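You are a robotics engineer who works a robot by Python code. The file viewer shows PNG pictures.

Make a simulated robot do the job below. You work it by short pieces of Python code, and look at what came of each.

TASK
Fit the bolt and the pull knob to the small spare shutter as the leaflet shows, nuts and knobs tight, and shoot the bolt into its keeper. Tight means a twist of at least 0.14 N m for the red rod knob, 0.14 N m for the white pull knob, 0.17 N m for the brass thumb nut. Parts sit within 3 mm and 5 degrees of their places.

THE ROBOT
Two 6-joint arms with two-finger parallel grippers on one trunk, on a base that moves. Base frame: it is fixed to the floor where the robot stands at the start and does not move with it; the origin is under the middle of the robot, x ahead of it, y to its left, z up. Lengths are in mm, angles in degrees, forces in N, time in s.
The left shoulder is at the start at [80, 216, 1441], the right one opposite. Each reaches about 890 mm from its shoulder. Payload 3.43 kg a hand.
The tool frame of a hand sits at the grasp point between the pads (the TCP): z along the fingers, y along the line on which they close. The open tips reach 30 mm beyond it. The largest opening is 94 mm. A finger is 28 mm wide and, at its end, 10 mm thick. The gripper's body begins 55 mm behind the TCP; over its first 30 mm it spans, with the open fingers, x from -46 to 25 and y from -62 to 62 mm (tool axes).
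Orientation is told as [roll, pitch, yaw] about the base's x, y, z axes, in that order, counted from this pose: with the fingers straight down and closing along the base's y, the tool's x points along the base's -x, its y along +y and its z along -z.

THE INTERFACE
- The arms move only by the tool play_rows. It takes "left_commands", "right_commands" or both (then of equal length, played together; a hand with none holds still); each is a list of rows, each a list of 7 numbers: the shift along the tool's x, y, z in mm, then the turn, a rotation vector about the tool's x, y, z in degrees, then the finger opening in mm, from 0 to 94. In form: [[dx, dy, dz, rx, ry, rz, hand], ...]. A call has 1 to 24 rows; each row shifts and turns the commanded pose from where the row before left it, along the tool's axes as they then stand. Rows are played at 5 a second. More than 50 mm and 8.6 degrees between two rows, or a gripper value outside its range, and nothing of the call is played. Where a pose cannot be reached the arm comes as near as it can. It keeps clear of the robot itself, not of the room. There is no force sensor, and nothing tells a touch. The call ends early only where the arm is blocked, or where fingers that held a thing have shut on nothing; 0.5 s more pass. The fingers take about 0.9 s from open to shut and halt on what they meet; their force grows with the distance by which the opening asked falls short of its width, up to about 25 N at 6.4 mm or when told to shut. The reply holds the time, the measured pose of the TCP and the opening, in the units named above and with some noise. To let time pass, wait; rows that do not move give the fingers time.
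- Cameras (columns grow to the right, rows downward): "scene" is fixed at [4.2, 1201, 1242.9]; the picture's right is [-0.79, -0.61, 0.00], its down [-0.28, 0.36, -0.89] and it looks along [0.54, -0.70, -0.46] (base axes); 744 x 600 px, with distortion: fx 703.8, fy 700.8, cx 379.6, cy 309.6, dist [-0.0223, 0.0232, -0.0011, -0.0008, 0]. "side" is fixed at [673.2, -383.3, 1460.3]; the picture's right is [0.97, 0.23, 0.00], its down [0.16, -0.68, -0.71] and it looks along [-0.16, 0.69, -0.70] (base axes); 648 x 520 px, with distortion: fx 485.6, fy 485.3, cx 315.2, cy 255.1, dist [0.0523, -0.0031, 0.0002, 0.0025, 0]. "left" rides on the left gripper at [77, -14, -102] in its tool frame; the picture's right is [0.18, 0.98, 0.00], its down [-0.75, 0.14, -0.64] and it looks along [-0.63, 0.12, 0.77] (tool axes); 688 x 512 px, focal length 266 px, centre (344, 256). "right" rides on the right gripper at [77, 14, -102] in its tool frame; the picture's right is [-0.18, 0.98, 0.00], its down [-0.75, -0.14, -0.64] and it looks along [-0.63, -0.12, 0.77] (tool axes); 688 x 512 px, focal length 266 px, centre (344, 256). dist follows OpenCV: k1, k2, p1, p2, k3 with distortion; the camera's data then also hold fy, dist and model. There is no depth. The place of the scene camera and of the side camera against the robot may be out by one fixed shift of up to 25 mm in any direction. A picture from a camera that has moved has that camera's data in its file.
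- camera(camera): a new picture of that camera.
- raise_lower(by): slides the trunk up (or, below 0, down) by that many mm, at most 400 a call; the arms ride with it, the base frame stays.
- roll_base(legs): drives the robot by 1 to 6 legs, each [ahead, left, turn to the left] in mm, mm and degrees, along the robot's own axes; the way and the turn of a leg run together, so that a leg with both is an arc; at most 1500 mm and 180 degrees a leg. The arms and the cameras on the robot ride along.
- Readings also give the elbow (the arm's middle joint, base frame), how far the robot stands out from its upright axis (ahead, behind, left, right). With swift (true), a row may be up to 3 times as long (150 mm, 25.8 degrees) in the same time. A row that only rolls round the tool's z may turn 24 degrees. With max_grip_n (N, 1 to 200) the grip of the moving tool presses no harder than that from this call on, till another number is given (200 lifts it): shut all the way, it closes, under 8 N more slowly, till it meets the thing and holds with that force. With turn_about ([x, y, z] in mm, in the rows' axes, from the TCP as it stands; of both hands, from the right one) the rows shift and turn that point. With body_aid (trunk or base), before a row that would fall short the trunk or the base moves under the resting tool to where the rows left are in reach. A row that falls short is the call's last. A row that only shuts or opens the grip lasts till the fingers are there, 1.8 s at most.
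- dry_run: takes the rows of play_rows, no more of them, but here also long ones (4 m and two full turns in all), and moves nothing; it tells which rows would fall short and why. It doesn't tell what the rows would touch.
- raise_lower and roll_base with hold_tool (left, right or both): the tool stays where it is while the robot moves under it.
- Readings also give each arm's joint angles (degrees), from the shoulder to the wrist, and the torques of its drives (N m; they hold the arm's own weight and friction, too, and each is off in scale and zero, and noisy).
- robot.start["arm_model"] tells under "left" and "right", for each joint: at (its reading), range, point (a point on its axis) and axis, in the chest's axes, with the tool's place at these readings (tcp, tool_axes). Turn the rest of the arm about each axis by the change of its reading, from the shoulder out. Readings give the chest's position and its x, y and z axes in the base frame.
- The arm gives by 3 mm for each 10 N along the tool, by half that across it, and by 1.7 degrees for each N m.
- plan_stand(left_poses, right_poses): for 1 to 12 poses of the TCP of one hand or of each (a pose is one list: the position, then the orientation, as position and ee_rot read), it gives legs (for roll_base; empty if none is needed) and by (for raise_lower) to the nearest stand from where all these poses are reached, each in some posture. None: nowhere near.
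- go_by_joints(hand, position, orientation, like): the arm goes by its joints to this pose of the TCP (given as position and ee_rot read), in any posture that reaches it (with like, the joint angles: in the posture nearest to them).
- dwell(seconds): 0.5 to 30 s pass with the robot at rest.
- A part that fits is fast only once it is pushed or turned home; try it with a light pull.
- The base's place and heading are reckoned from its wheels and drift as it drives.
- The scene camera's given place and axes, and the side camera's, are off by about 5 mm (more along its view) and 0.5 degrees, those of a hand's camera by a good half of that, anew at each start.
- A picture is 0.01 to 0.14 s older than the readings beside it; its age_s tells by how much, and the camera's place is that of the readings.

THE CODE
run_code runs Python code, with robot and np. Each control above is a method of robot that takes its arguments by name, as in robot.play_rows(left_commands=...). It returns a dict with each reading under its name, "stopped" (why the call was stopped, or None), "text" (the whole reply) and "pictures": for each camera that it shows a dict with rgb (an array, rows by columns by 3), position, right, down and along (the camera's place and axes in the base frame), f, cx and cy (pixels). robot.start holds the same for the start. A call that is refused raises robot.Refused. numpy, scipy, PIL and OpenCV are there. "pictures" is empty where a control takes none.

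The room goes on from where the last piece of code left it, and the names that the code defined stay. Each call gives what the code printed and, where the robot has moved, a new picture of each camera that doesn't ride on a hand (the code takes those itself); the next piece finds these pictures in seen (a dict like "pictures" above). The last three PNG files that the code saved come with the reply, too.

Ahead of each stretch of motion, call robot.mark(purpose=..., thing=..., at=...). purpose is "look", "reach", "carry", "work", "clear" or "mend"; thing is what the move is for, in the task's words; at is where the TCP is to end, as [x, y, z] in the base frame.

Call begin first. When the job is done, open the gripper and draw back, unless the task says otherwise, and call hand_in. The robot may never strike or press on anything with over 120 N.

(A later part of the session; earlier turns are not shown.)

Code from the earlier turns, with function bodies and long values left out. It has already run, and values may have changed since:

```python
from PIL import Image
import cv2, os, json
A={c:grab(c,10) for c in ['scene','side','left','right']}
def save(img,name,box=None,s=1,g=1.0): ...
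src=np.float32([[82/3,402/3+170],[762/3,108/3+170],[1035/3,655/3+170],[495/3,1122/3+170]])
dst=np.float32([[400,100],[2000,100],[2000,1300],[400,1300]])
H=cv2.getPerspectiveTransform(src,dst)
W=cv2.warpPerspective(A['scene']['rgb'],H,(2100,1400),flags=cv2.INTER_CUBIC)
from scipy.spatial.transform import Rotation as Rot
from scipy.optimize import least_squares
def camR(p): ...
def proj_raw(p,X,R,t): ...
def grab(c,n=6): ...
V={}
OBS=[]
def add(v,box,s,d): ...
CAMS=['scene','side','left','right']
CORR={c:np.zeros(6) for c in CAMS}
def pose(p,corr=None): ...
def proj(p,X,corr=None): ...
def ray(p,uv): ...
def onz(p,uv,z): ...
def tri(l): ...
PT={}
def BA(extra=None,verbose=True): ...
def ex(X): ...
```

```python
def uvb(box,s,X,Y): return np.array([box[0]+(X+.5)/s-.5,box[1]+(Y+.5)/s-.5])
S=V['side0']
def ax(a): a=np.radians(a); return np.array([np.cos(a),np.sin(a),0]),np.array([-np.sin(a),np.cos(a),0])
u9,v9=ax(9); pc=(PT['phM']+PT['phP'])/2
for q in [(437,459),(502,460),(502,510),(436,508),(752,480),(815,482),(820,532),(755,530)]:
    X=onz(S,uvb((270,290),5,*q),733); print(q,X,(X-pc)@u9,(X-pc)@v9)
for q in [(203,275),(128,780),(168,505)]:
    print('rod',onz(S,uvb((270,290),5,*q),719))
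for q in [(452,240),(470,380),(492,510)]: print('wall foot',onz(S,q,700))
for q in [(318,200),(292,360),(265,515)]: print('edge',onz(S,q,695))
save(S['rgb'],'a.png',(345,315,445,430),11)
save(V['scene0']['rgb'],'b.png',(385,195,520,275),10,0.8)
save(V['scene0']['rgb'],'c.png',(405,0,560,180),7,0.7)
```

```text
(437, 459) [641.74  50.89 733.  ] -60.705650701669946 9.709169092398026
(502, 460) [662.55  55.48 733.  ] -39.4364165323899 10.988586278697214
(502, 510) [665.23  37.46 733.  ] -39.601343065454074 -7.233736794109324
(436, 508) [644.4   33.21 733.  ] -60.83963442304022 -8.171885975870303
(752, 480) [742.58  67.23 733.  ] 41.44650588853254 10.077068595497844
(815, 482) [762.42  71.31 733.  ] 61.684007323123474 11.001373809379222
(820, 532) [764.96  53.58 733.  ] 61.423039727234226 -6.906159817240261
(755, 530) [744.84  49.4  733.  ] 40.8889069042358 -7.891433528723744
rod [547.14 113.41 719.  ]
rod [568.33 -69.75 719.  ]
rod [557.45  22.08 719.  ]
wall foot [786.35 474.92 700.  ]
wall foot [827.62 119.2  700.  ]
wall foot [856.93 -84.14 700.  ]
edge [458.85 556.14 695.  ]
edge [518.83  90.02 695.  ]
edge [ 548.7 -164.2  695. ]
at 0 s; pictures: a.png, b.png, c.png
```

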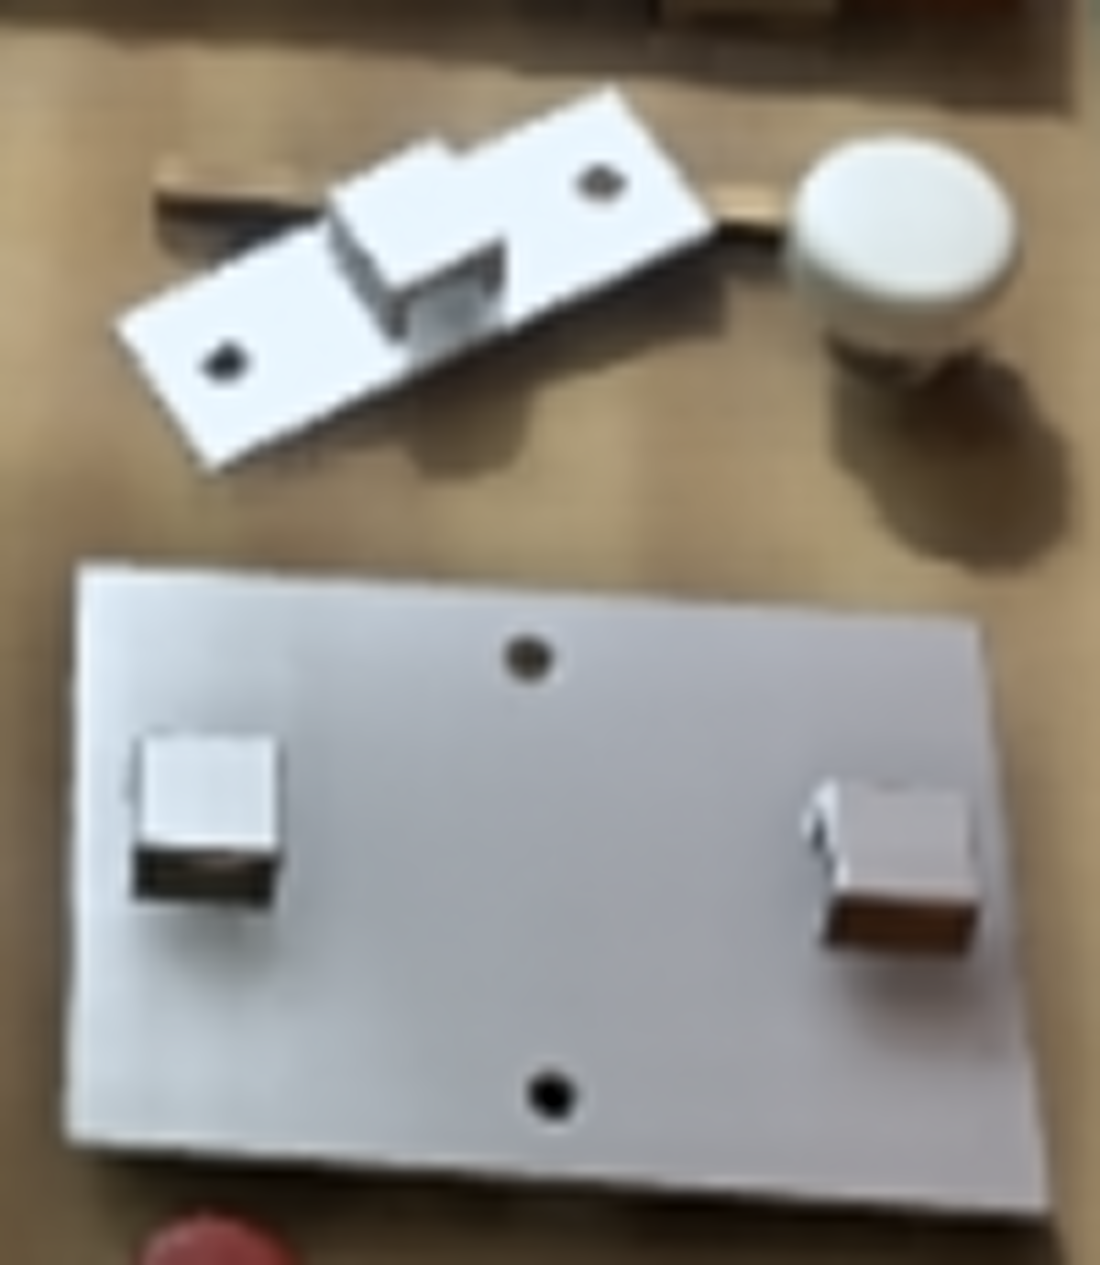

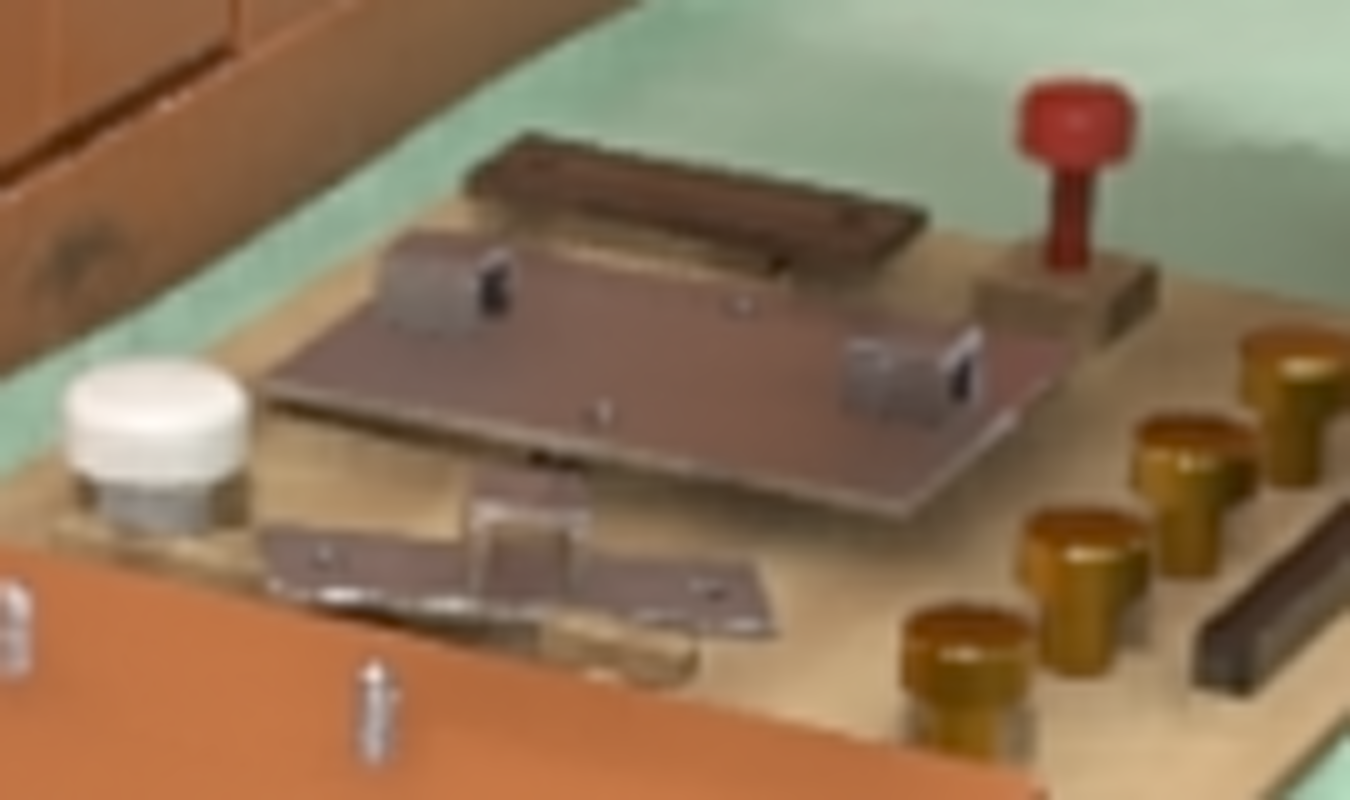

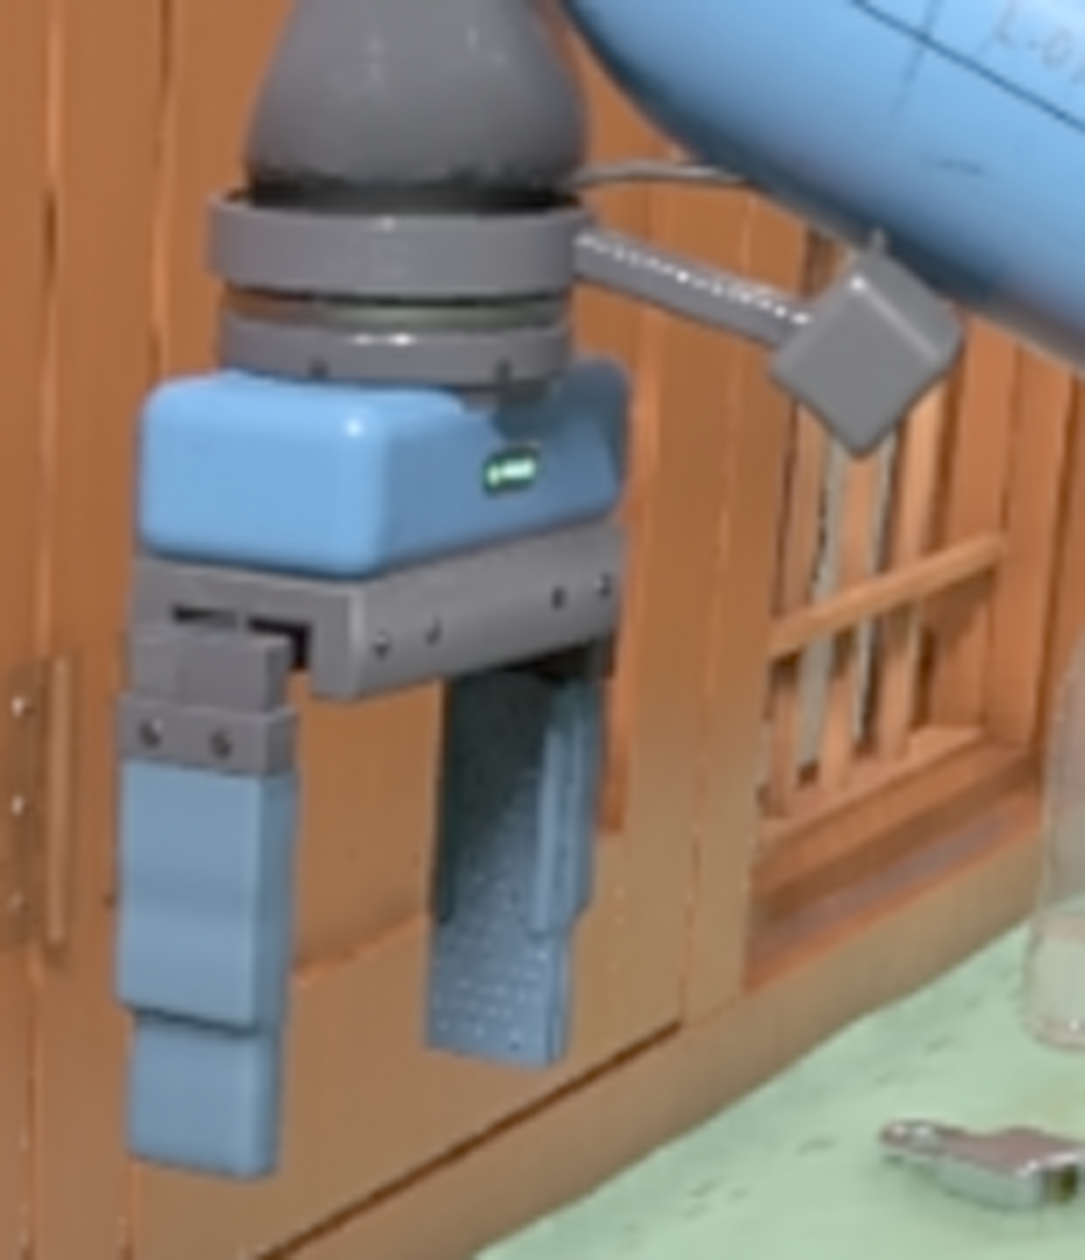

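```python
for z in (100,150,200,250): print(z,onz(S,(203,410),z),onz(S,(180,470),z),onz(V['scene0'],(626,545),z))
print('skirt',onz(V['scene0'],(560,480),0),onz(V['scene0'],(640,320),0),'bucket',onz(S,(252,275),0))
def Rof(rpy): return Rot.from_euler('xyz',rpy,degrees=True).as_matrix()@np.diag([-1.,1,-1])
def rpyof(R): return Rot.from_matrix(R@np.diag([-1.,1,-1])).as_euler('xyz',degrees=True)
print(robot.plan_stand(left_poses=[[751,-35,742,0,0,7],[622,585,770,0,0,7],[568,170,830,0,0,7],[655,43,750,0,0,99],[746,169,755,0,0,7],[563,485,780,0,0,7]]))
# leaflet place
print(tri([(S,(414,22)),(V['scene0'],(247,182))]), onz(V['scene0'],(351,390),700), onz(S,(346,187),700))
# finger tips in the hand camera
L=V['left0']; st=robot.start
R0=Rof(st['left_ee_rot']); p0=np.array(st['left_position'])
print('cam in tool',R0.T@(L['position']-p0), R0.T@camR(L))
def mark(img,pts,box,s,name,g=1,col=(255,0,255),r=5):
    a=np.asarray(img).astype(np.float32)[box[1]:box[3],box[0]:box[2]]
    a=cv2.resize(a,None,fx=s,fy=s,interpolation=cv2.INTER_CUBIC); a=np.ascontiguousarray((255*(np.clip(a,0,255)/255)**g).astype(np.uint8))
    for q in pts:
        x,y=(q[0]-box[0]+.5)*s-.5,(q[1]-box[1]+.5)*s-.5
        cv2.drawMarker(a,(int(round(x)),int(round(y))),col,cv2.MARKER_CROSS,2*r,1)
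    if name: Image.fromarray(a).save(name)
    return a
tips=np.array([[x,y,30] for x in(14,-14) for y in (47,-47,57,-57)])
mark(L['rgb'],proj(L,p0+tips@R0.T),(170,150,520,320),4,'a.png',0.7)
```

```text
100 [181.66 239.15 100.  ] [189.84  63.6  100.  ] [255.27  10.31 100.  ]
150 [200.07 216.01 150.  ] [207.95  46.99 150.  ] [244.54  63.06 150.  ]
200 [218.49 192.86 200.  ] [226.06  30.39 200.  ] [233.8  115.81 200.  ]
250 [236.9  169.72 250.  ] [244.17  13.78 250.  ] [223.07 168.56 250.  ]
skirt [ 494.21 -211.44    0.  ] [  634.63 -1219.84     0.  ] bucket [106.55 884.26   0.  ]
{'stopped': None, 'text': 'legs: [[150.0, 75.0, 0.0], [0.0, 0.0, -30.0]]\nby: -100.0', 'legs': [[150.0, 75.0, 0.0], [0.0, 0.0, -30.0]], 'by': -100.0, 'pictures': {}}
[ 601.43  709.23 1034.13] [517.76 596.66 700.  ] [517.76 618.22 700.  ]
cam in tool [  77.42  -15.76 -100.2 ] [[ 0.19 -0.75 -0.63]
 [ 0.98  0.14  0.12]
 [ 0.   -0.64  0.77]]
at 0 s; pictures: scene, side, a.png
```

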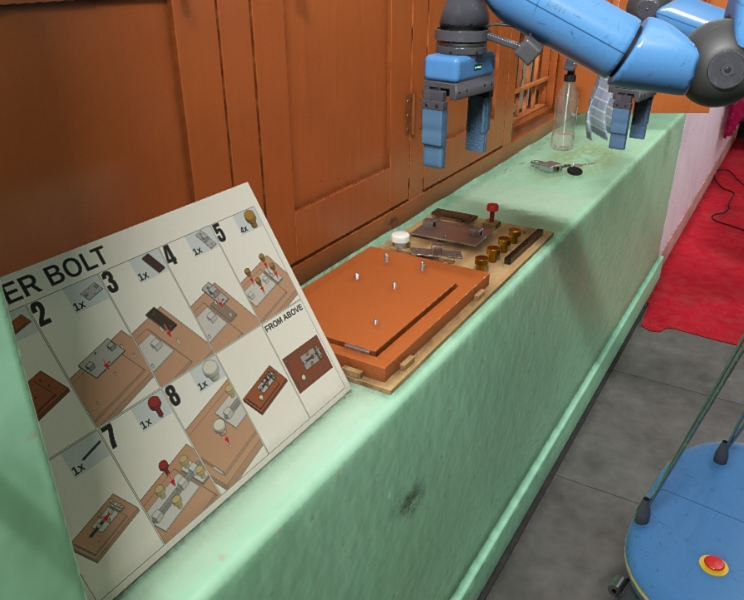

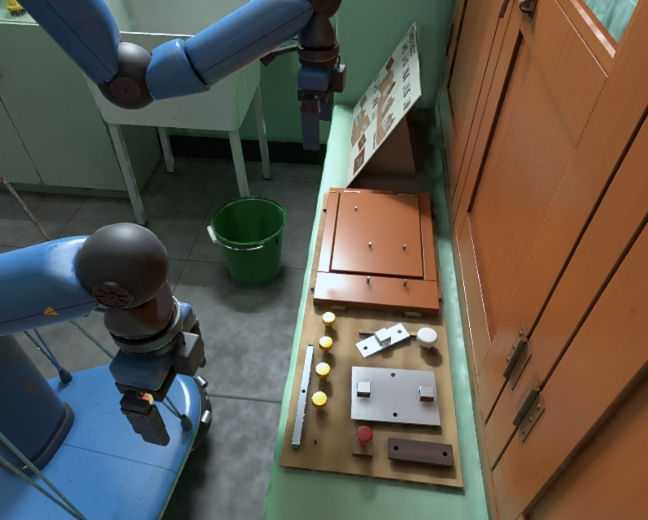

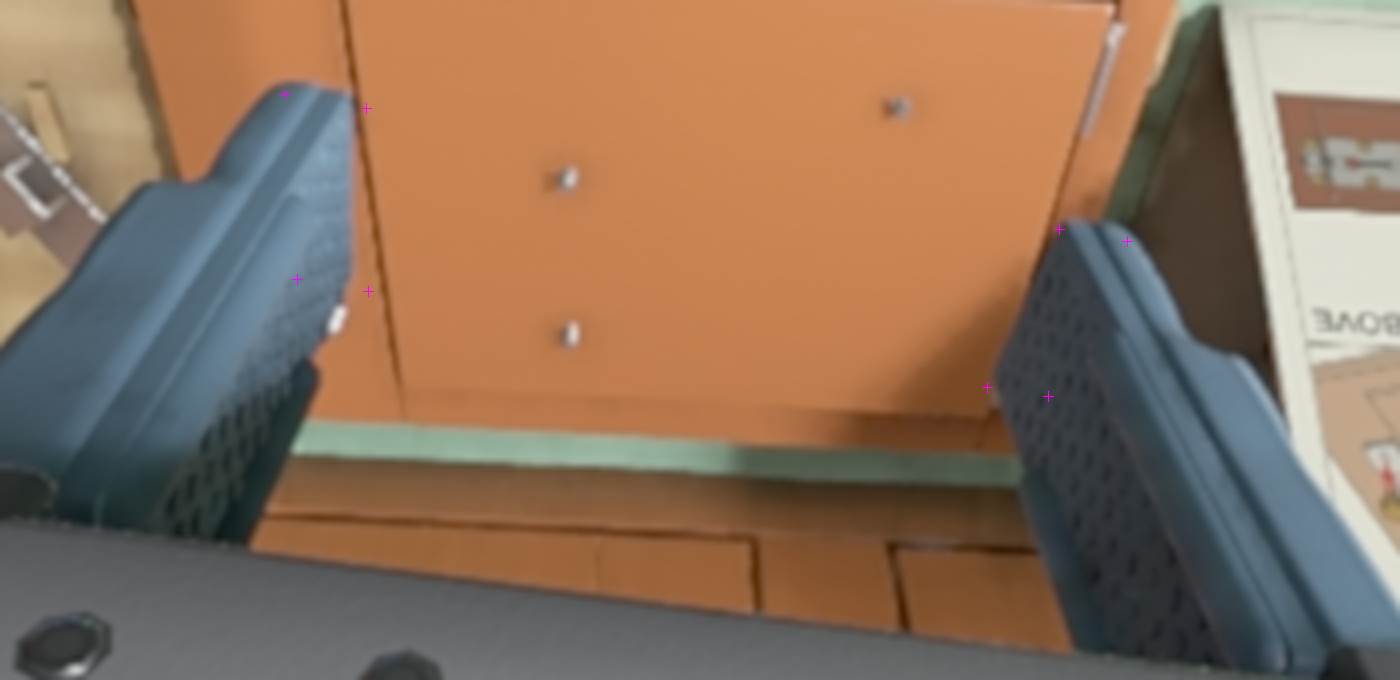

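```python
LAST=dict(robot.start)
V['left0']['tcp']=np.array(LAST['left_position']); V['left0']['Rt']=Rof(LAST['left_ee_rot']); V['left0']['gap']=94.1
def show(r):
    global LAST
    LAST=r
    print('t',r['time_s'],'stop',r['stopped'],'pos',r['left_position'],'rot',r['left_ee_rot'],'gap',r['left_finger_gap'],'\n   q',r['left_joint angles'],'tq',r['left_joint torques'],'chest',r['chest position'])
def look(name,n=6,c='left'):
    p=grab(c,n); p['tcp']=np.array(LAST['left_position']); p['Rt']=Rof(LAST['left_ee_rot']); p['gap']=LAST['left_finger_gap']; V[name]=p
    if c=='left': print(name,'cam in tool',p['Rt'].T@(p['position']-p['tcp']), np.degrees(Rot.from_matrix((V['left0']['Rt'].T@camR(V['left0'])).T@p['Rt'].T@camR(p)).as_rotvec()))
    return p
robot.mark(purpose='reach',thing='bolt plate',at=[708,64,908])
r=robot.roll_base(legs=[[41,97,-40]]); print(r['text']); show(r)
p=look('l1'); save(p['rgb'],'a.png',s=2)
```

```text
time_s: 2.4
left_position: [707.4, 63.9, 1007.4]
left_ee_rot: [0.0, -0.1, -39.9]
left_finger_gap: 94.1
left_joint angles: [23.9, 19.0, 0.0, 96.3, 0.0, -115.1, -23.9]
left_joint torques: [0.58, 11.03, -0.17, 4.71, 0.06, 0.04, -0.01]
left_elbow: [415.8, 145.2, 1109.7]
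right_position: [329.1, -304.4, 934.5]
right_ee_rot: [0.1, -0.1, -40.0]
right_finger_gap: 94.1
right_joint angles: [-14.0, 3.6, 0.0, 103.5, 0.0, -107.1, 14.1]
right_joint torques: [-0.41, 8.96, -0.67, 6.95, 0.07, 0.02, -0.02]
right_elbow: [48.6, -166.7, 1081.6]
trunk travel left (down, up): [-772.0, 68.0]
robot x, y, heading: [69.1, 72.5, -39.8]
stands out: [549.0, 402.0, 463.0, 359.0]
chest position: [70.0, 75.0, 1441.5]
chest axes: [[0.7667, -0.642, 0.0001], [0.642, 0.7667, -0.0003], [0.0001, 0.0002, 1.0]]
t 2.4 stop None pos [707.4, 63.9, 1007.4] rot [0.0, -0.1, -39.9] gap 94.1 
   q [23.9, 19.0, 0.0, 96.3, 0.0, -115.1, -23.9] tq [0.58, 11.03, -0.17, 4.71, 0.06, 0.04, -0.01] chest [70.0, 75.0, 1441.5]
l1 cam in tool [  76.3   -13.76 -101.33] [-0.11 -0.01  0.24]
at 2 s; pictures: scene, side, a.png
```

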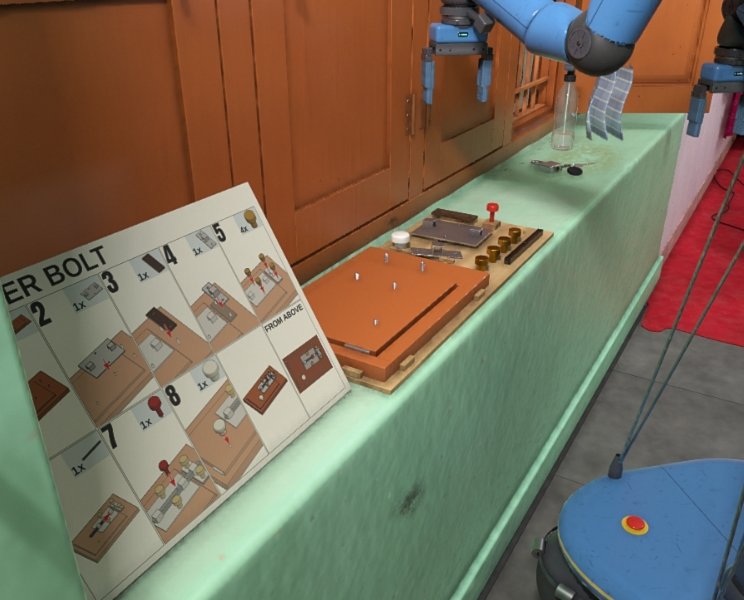

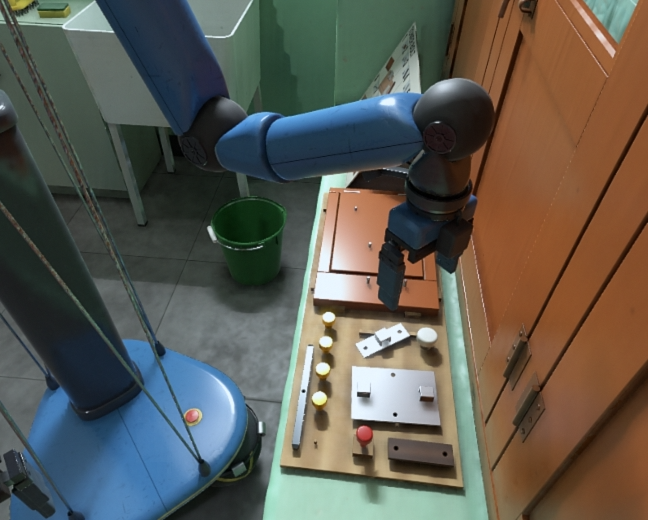

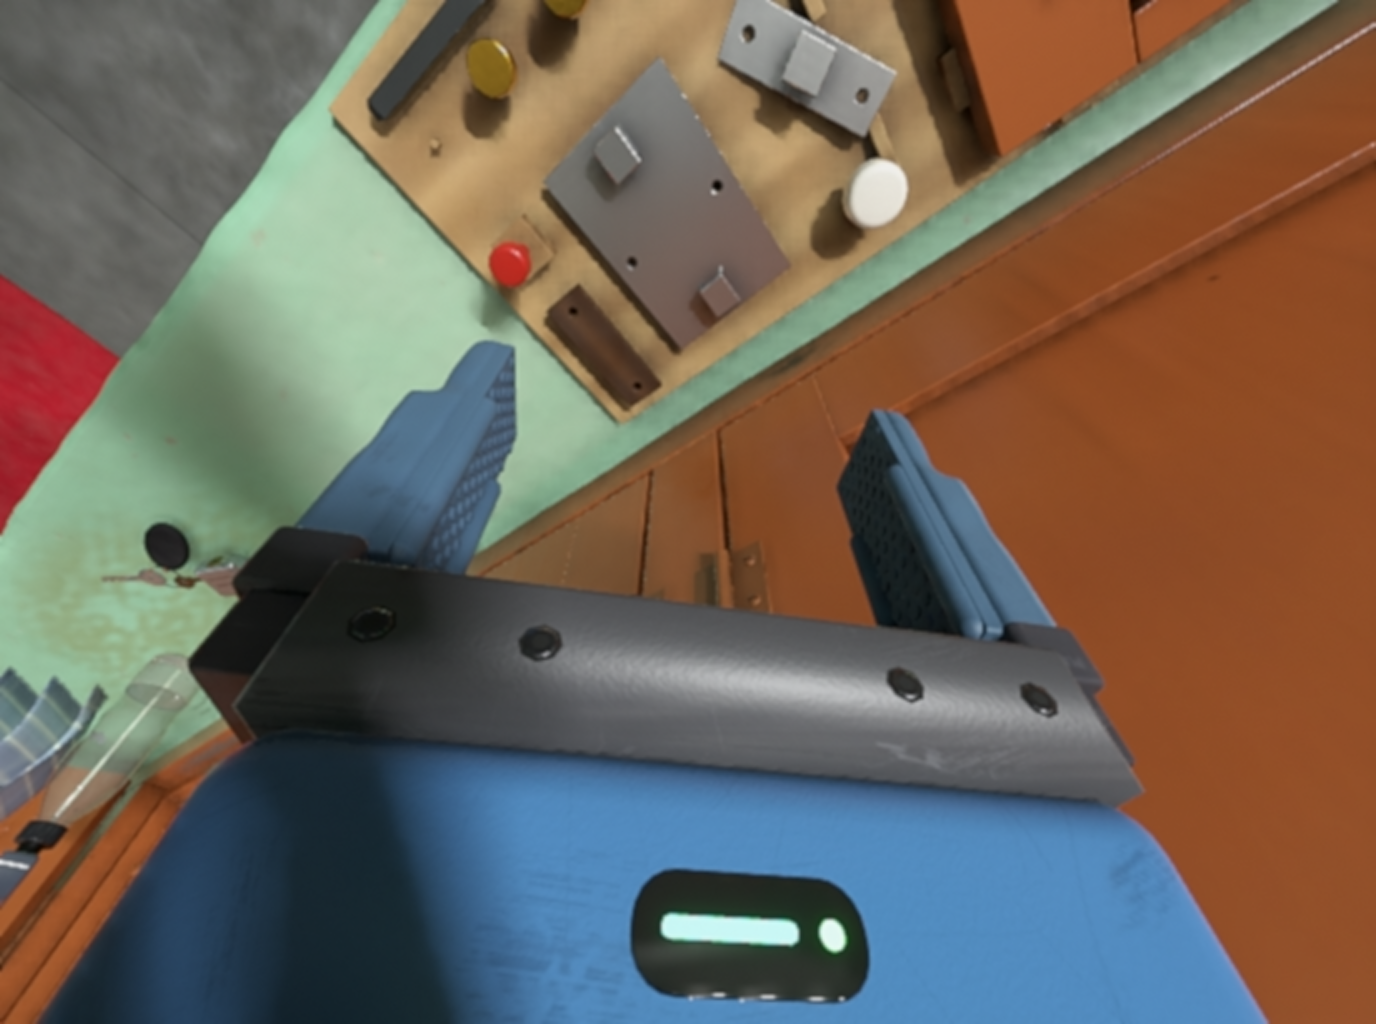

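```python
r=robot.raise_lower(by=-100); show(r)
p=look('l2'); save(p['rgb'],'a.png',(130,0,520,230),4)
save(V['l1']['rgb'],'b.png',(150,0,540,230),4)
```

```text
t 4.1 stop None pos [708.9, 63.8, 908.8] rot [0.0, -0.1, -39.9] gap 94.1 
   q [24.0, 19.1, 0.0, 96.3, 0.0, -115.2, -24.0] tq [0.23, 11.05, -0.13, 4.23, 0.0, 0.1, 0.0] chest [69.5, 75.3, 1341.3]
l2 cam in tool [  76.25  -13.98 -100.43] [-0.05 -0.03  0.21]
at 4 s; pictures: scene, side, a.png, b.png
```

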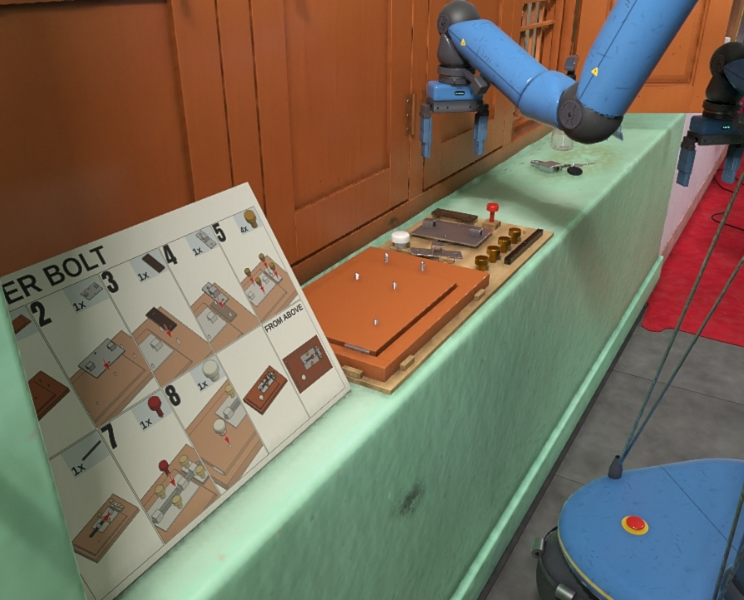

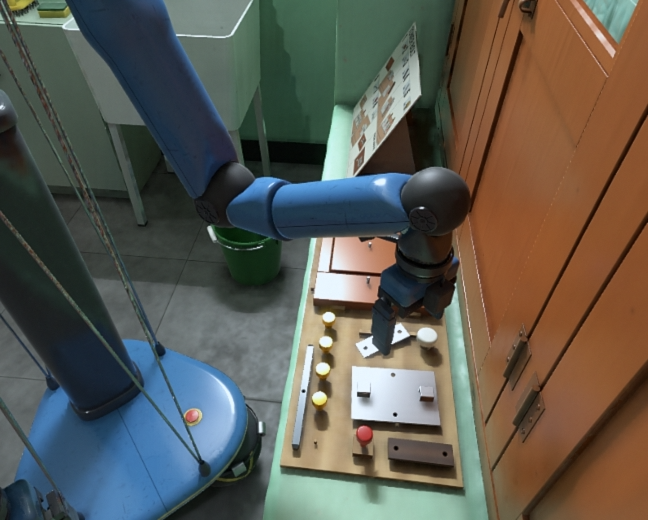

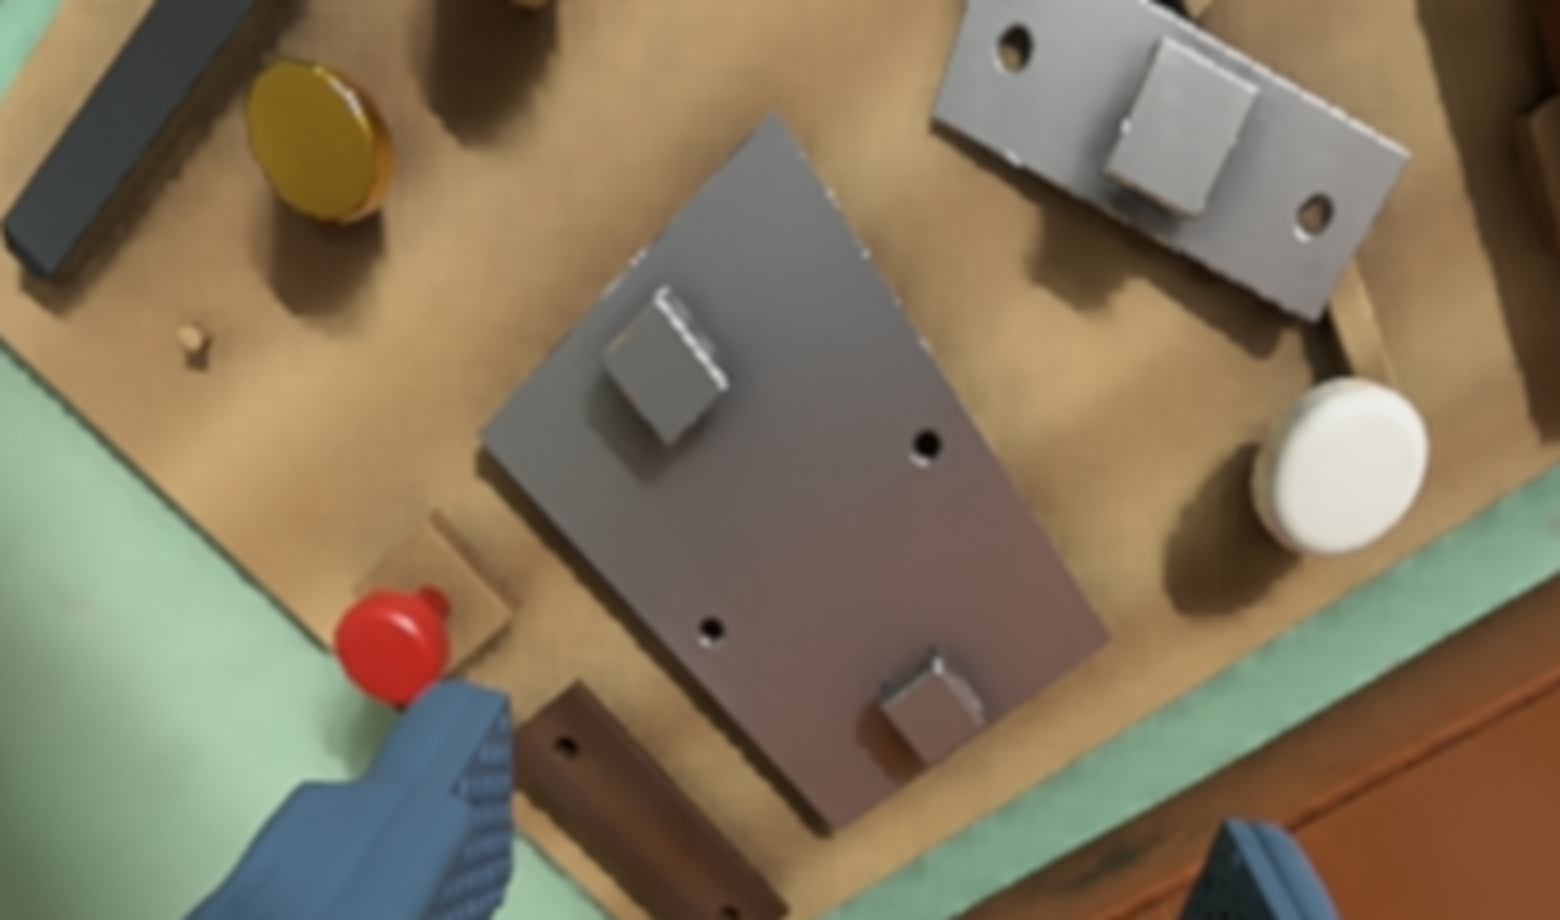

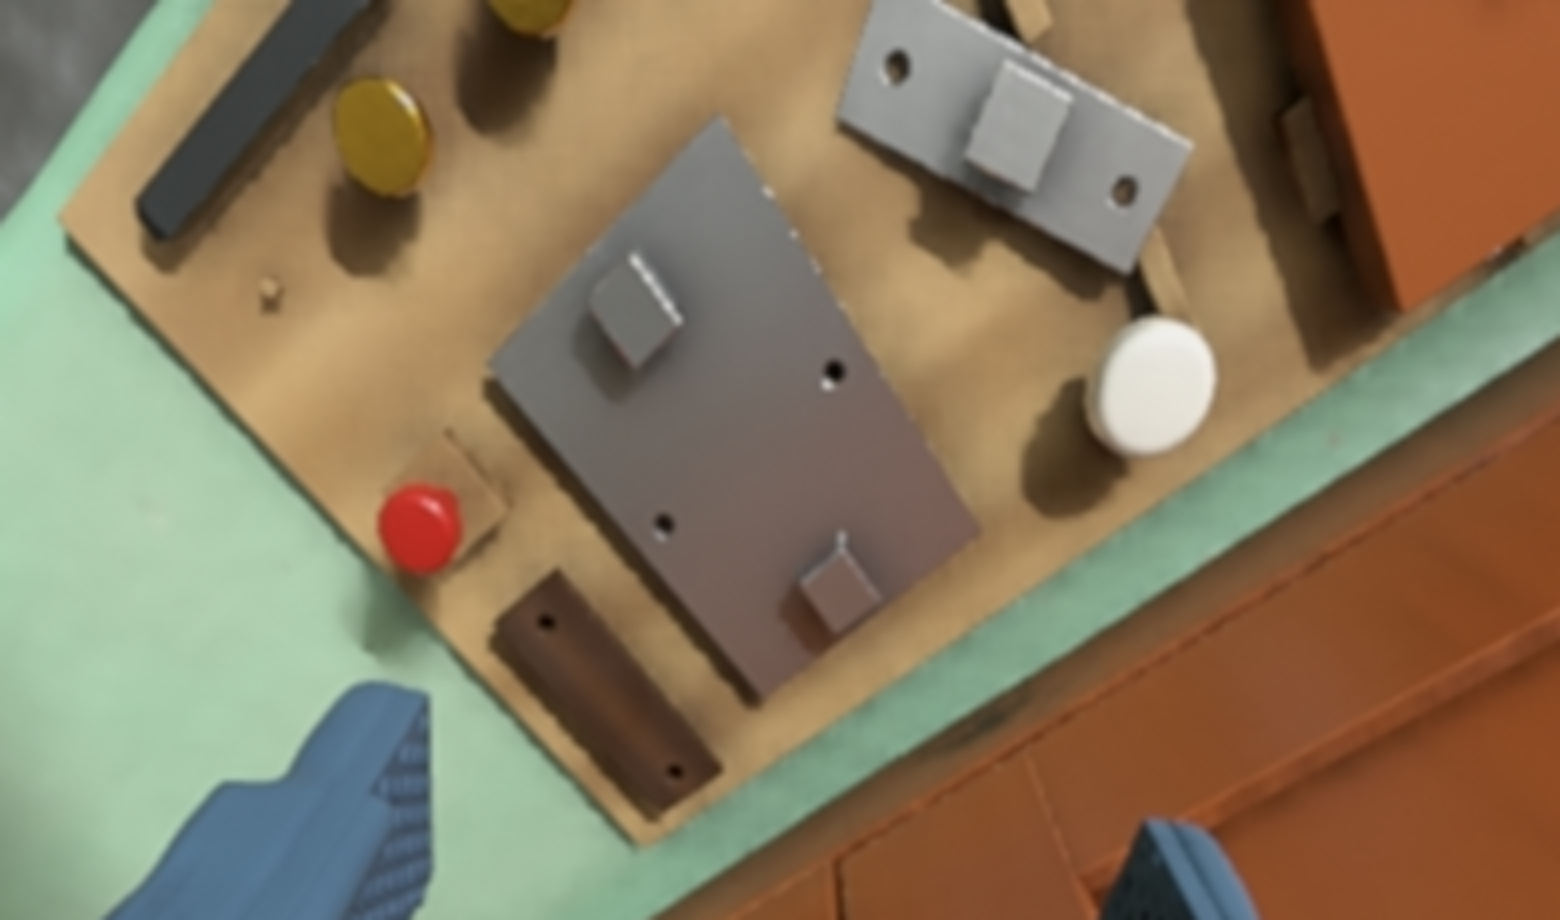

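```python
print(V['l1']['position'],V['l2']['position'])
add('l2',(130,0),4,dict(pNP=(774,110),pNM=(480,438),pFP=(1111,637),pFM=(834,832),phP=(926,446),phM=(711,630),kNM=(932,120),kFM=(1317,321),kFP=(1411,155),khN=(1015,48),khF=(1315,217),chN=(567,745),n4=(312,141),white=(1347,465),red=(388,656),
  gNNP=(660,298),gNFP=(722,388),gNFM=(669,446),gNNM=(604,358),gFNP=(931,671),gFNM=(883,712),gFFM=(932,764),gFFP=(979,727),lkNP=(1167,38),lkFP=(1254,90),lkFM=(1195,215),lkNM=(1107,170),peg=(190,338)))
add('l1',(150,0),4,dict(pNP=(723,115),pNM=(487,366),pFP=(981,531),pFM=(762,701),phP=(833,373),phM=(664,525),kNM=(837,120),kFM=(1129,274),kFP=(1193,145),khN=(896,68),khF=(1124,191),chN=(547,622),chF=(675,771),n4=(380,137),white=(1156,385),red=(417,533),tNM=(60,217),fFM=(1402,310),
  gNNP=(633,260),gNFP=(677,324),gNFM=(635,369),gNNM=(589,304),lkNP=(1009,61),lkFP=(1071,97),lkFM=(1030,193),lkNM=(965,159),peg=(268,291)))
CP=np.array([708.3,63.9,908.0]); CR=Rof([0,-0.05,-39.93]); CG=94.
from scipy.interpolate import PchipInterpolator
def rows_from(poses):
    p,R=CP.copy(),CR.copy(); rows=[]
    for q,Q,g in poses:
        rows.append([*map(float,R.T@(q-p)),*map(float,np.degrees(Rot.from_matrix(R.T@Q).as_rotvec())),float(g)]); p,R=q,Q
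    return rows
LOG=[]
def play(poses,quiet=False,**kw):
    global CP,CR,CG
    for i in range(0,len(poses),24):
        ch=poses[i:i+24]; r=robot.play_rows(left_commands=rows_from(ch),**kw)
        CP,CR,CG=np.array(ch[-1][0],float),ch[-1][1].copy(),ch[-1][2]
        LOG.append((CP.copy(),CR.copy(),CG,{k:v for k,v in r.items() if k!='pictures'}))
        show(r); print('   meas-cmd',np.array(r['left_position'])-CP,np.degrees(Rot.from_matrix(Rof(r['left_ee_rot'])@CR.T).as_rotvec()))
        if r['stopped']: print(r['text']); raise RuntimeError('stopped')
    return r
def path(wps,v=36,w=8.2,n=None,start=None,ease=(True,True)):
    """wps: [x,y,z,roll,pitch,yaw,gap]; smooth path through them"""
    s0=np.r_[CP,rpyof(CR),CG] if start is None else np.array(start,float)
    W=np.array([s0]+[np.array(x,float) for x in wps])
    while W[0,5]-W[1,5]>330: W[0,5]-=360
    while W[0,5]-W[1,5]<-330: W[0,5]+=360
    d=np.maximum(np.linalg.norm(np.diff(W[:,:3],axis=0),axis=1)/v,np.linalg.norm(np.diff(W[:,3:6],axis=0),axis=1)/w)
    d=np.maximum(d,0.3)**0.8; s=np.r_[0,np.cumsum(d)]/d.sum(); f=PchipInterpolator(s,W)
    N=n or 2
    while True:
        k=np.arange(N)+.5; vel=np.ones(N)
        if ease[0]: vel=np.minimum(vel,k/2.0)
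        if ease[1]: vel=np.minimum(vel,(N-k)/2.5)
        Q=f(np.r_[0,np.cumsum(vel)]/vel.sum())
        if np.linalg.norm(np.diff(Q[:,:3],axis=0),axis=1).max()<=min(v*1.25,49) and np.linalg.norm(np.diff(Q[:,3:6],axis=0),axis=1).max()<=8.45: break
        N+=1
    return [(q[:3],Rof(q[3:6]),float(np.clip(q[6],0,94))) for q in Q[1:]]
def dry(poses):
    ps=poses if len(poses)<=24 else [poses[i] for i in np.linspace(0,len(poses)-1,24).round().astype(int)]
    print(len(poses),robot.dry_run(left_commands=rows_from(ps))['text'])
g=np.mean([onz(V['l2'],u,734) for v,k,u in OBS if v=='l2' and k.startswith('gN')],0); print(g)
ps=path([[g[0],g[1],790,0,0,99,44]]); dry(ps)
```

```text
[ 639.9  102.4 1108.6] [ 641.3  102.1 1009.1]
[656.7   43.87 734.  ]
19 every row is in reach
at 4 s; pictures: scene, side
```

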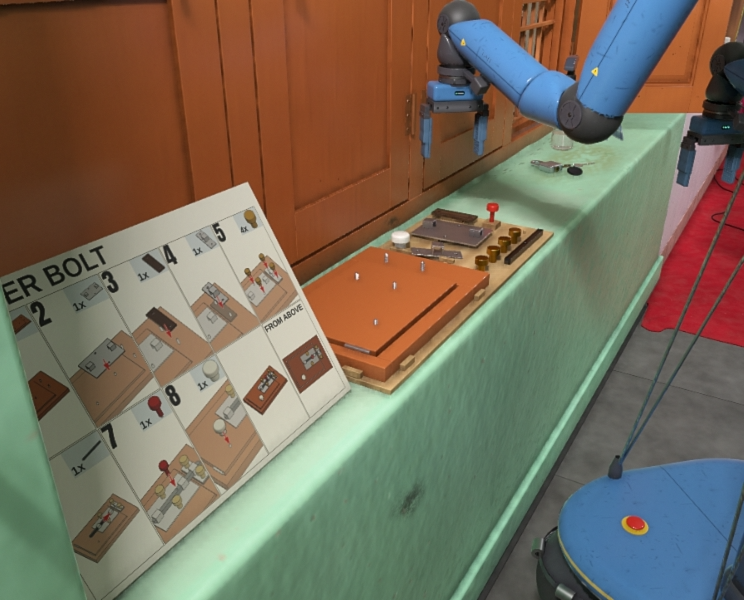

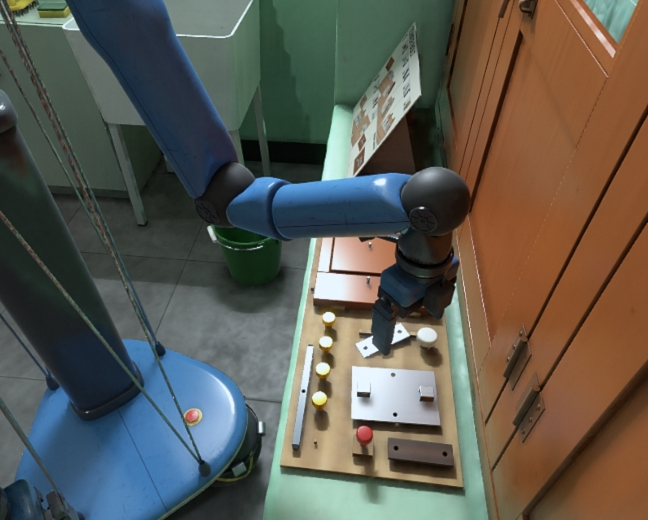

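```python
robot.mark(purpose='reach',thing='bolt plate',at=[656,44,752])
play(path([[656,43.7,790,0,0,99,44]]))
p=look('l3'); save(p['rgb'],'a.png',(130,60,560,330),3.5); look('s3',c='side'); look('c3',c='scene')
save(p['rgb'],'b.png',s=2)
```

```text
t 8.5 stop None pos [657.1, 43.5, 789.9] rot [-0.2, 0.1, 99.2] gap 43.2 
   q [19.3, 9.0, 0.0, 88.8, 0.0, -97.6, 119.8] tq [-0.12, 9.44, -0.24, 4.53, -0.02, -0.04, -0.06] chest [69.8, 75.1, 1341.3]
   meas-cmd [ 1.1 -0.2 -0.1] [-0.07 -0.21  0.2 ]
l3 cam in tool [  76.82  -13.87 -100.92] [-0.05  0.08  0.21]
at 9 s; pictures: scene, side, a.png, b.png
```

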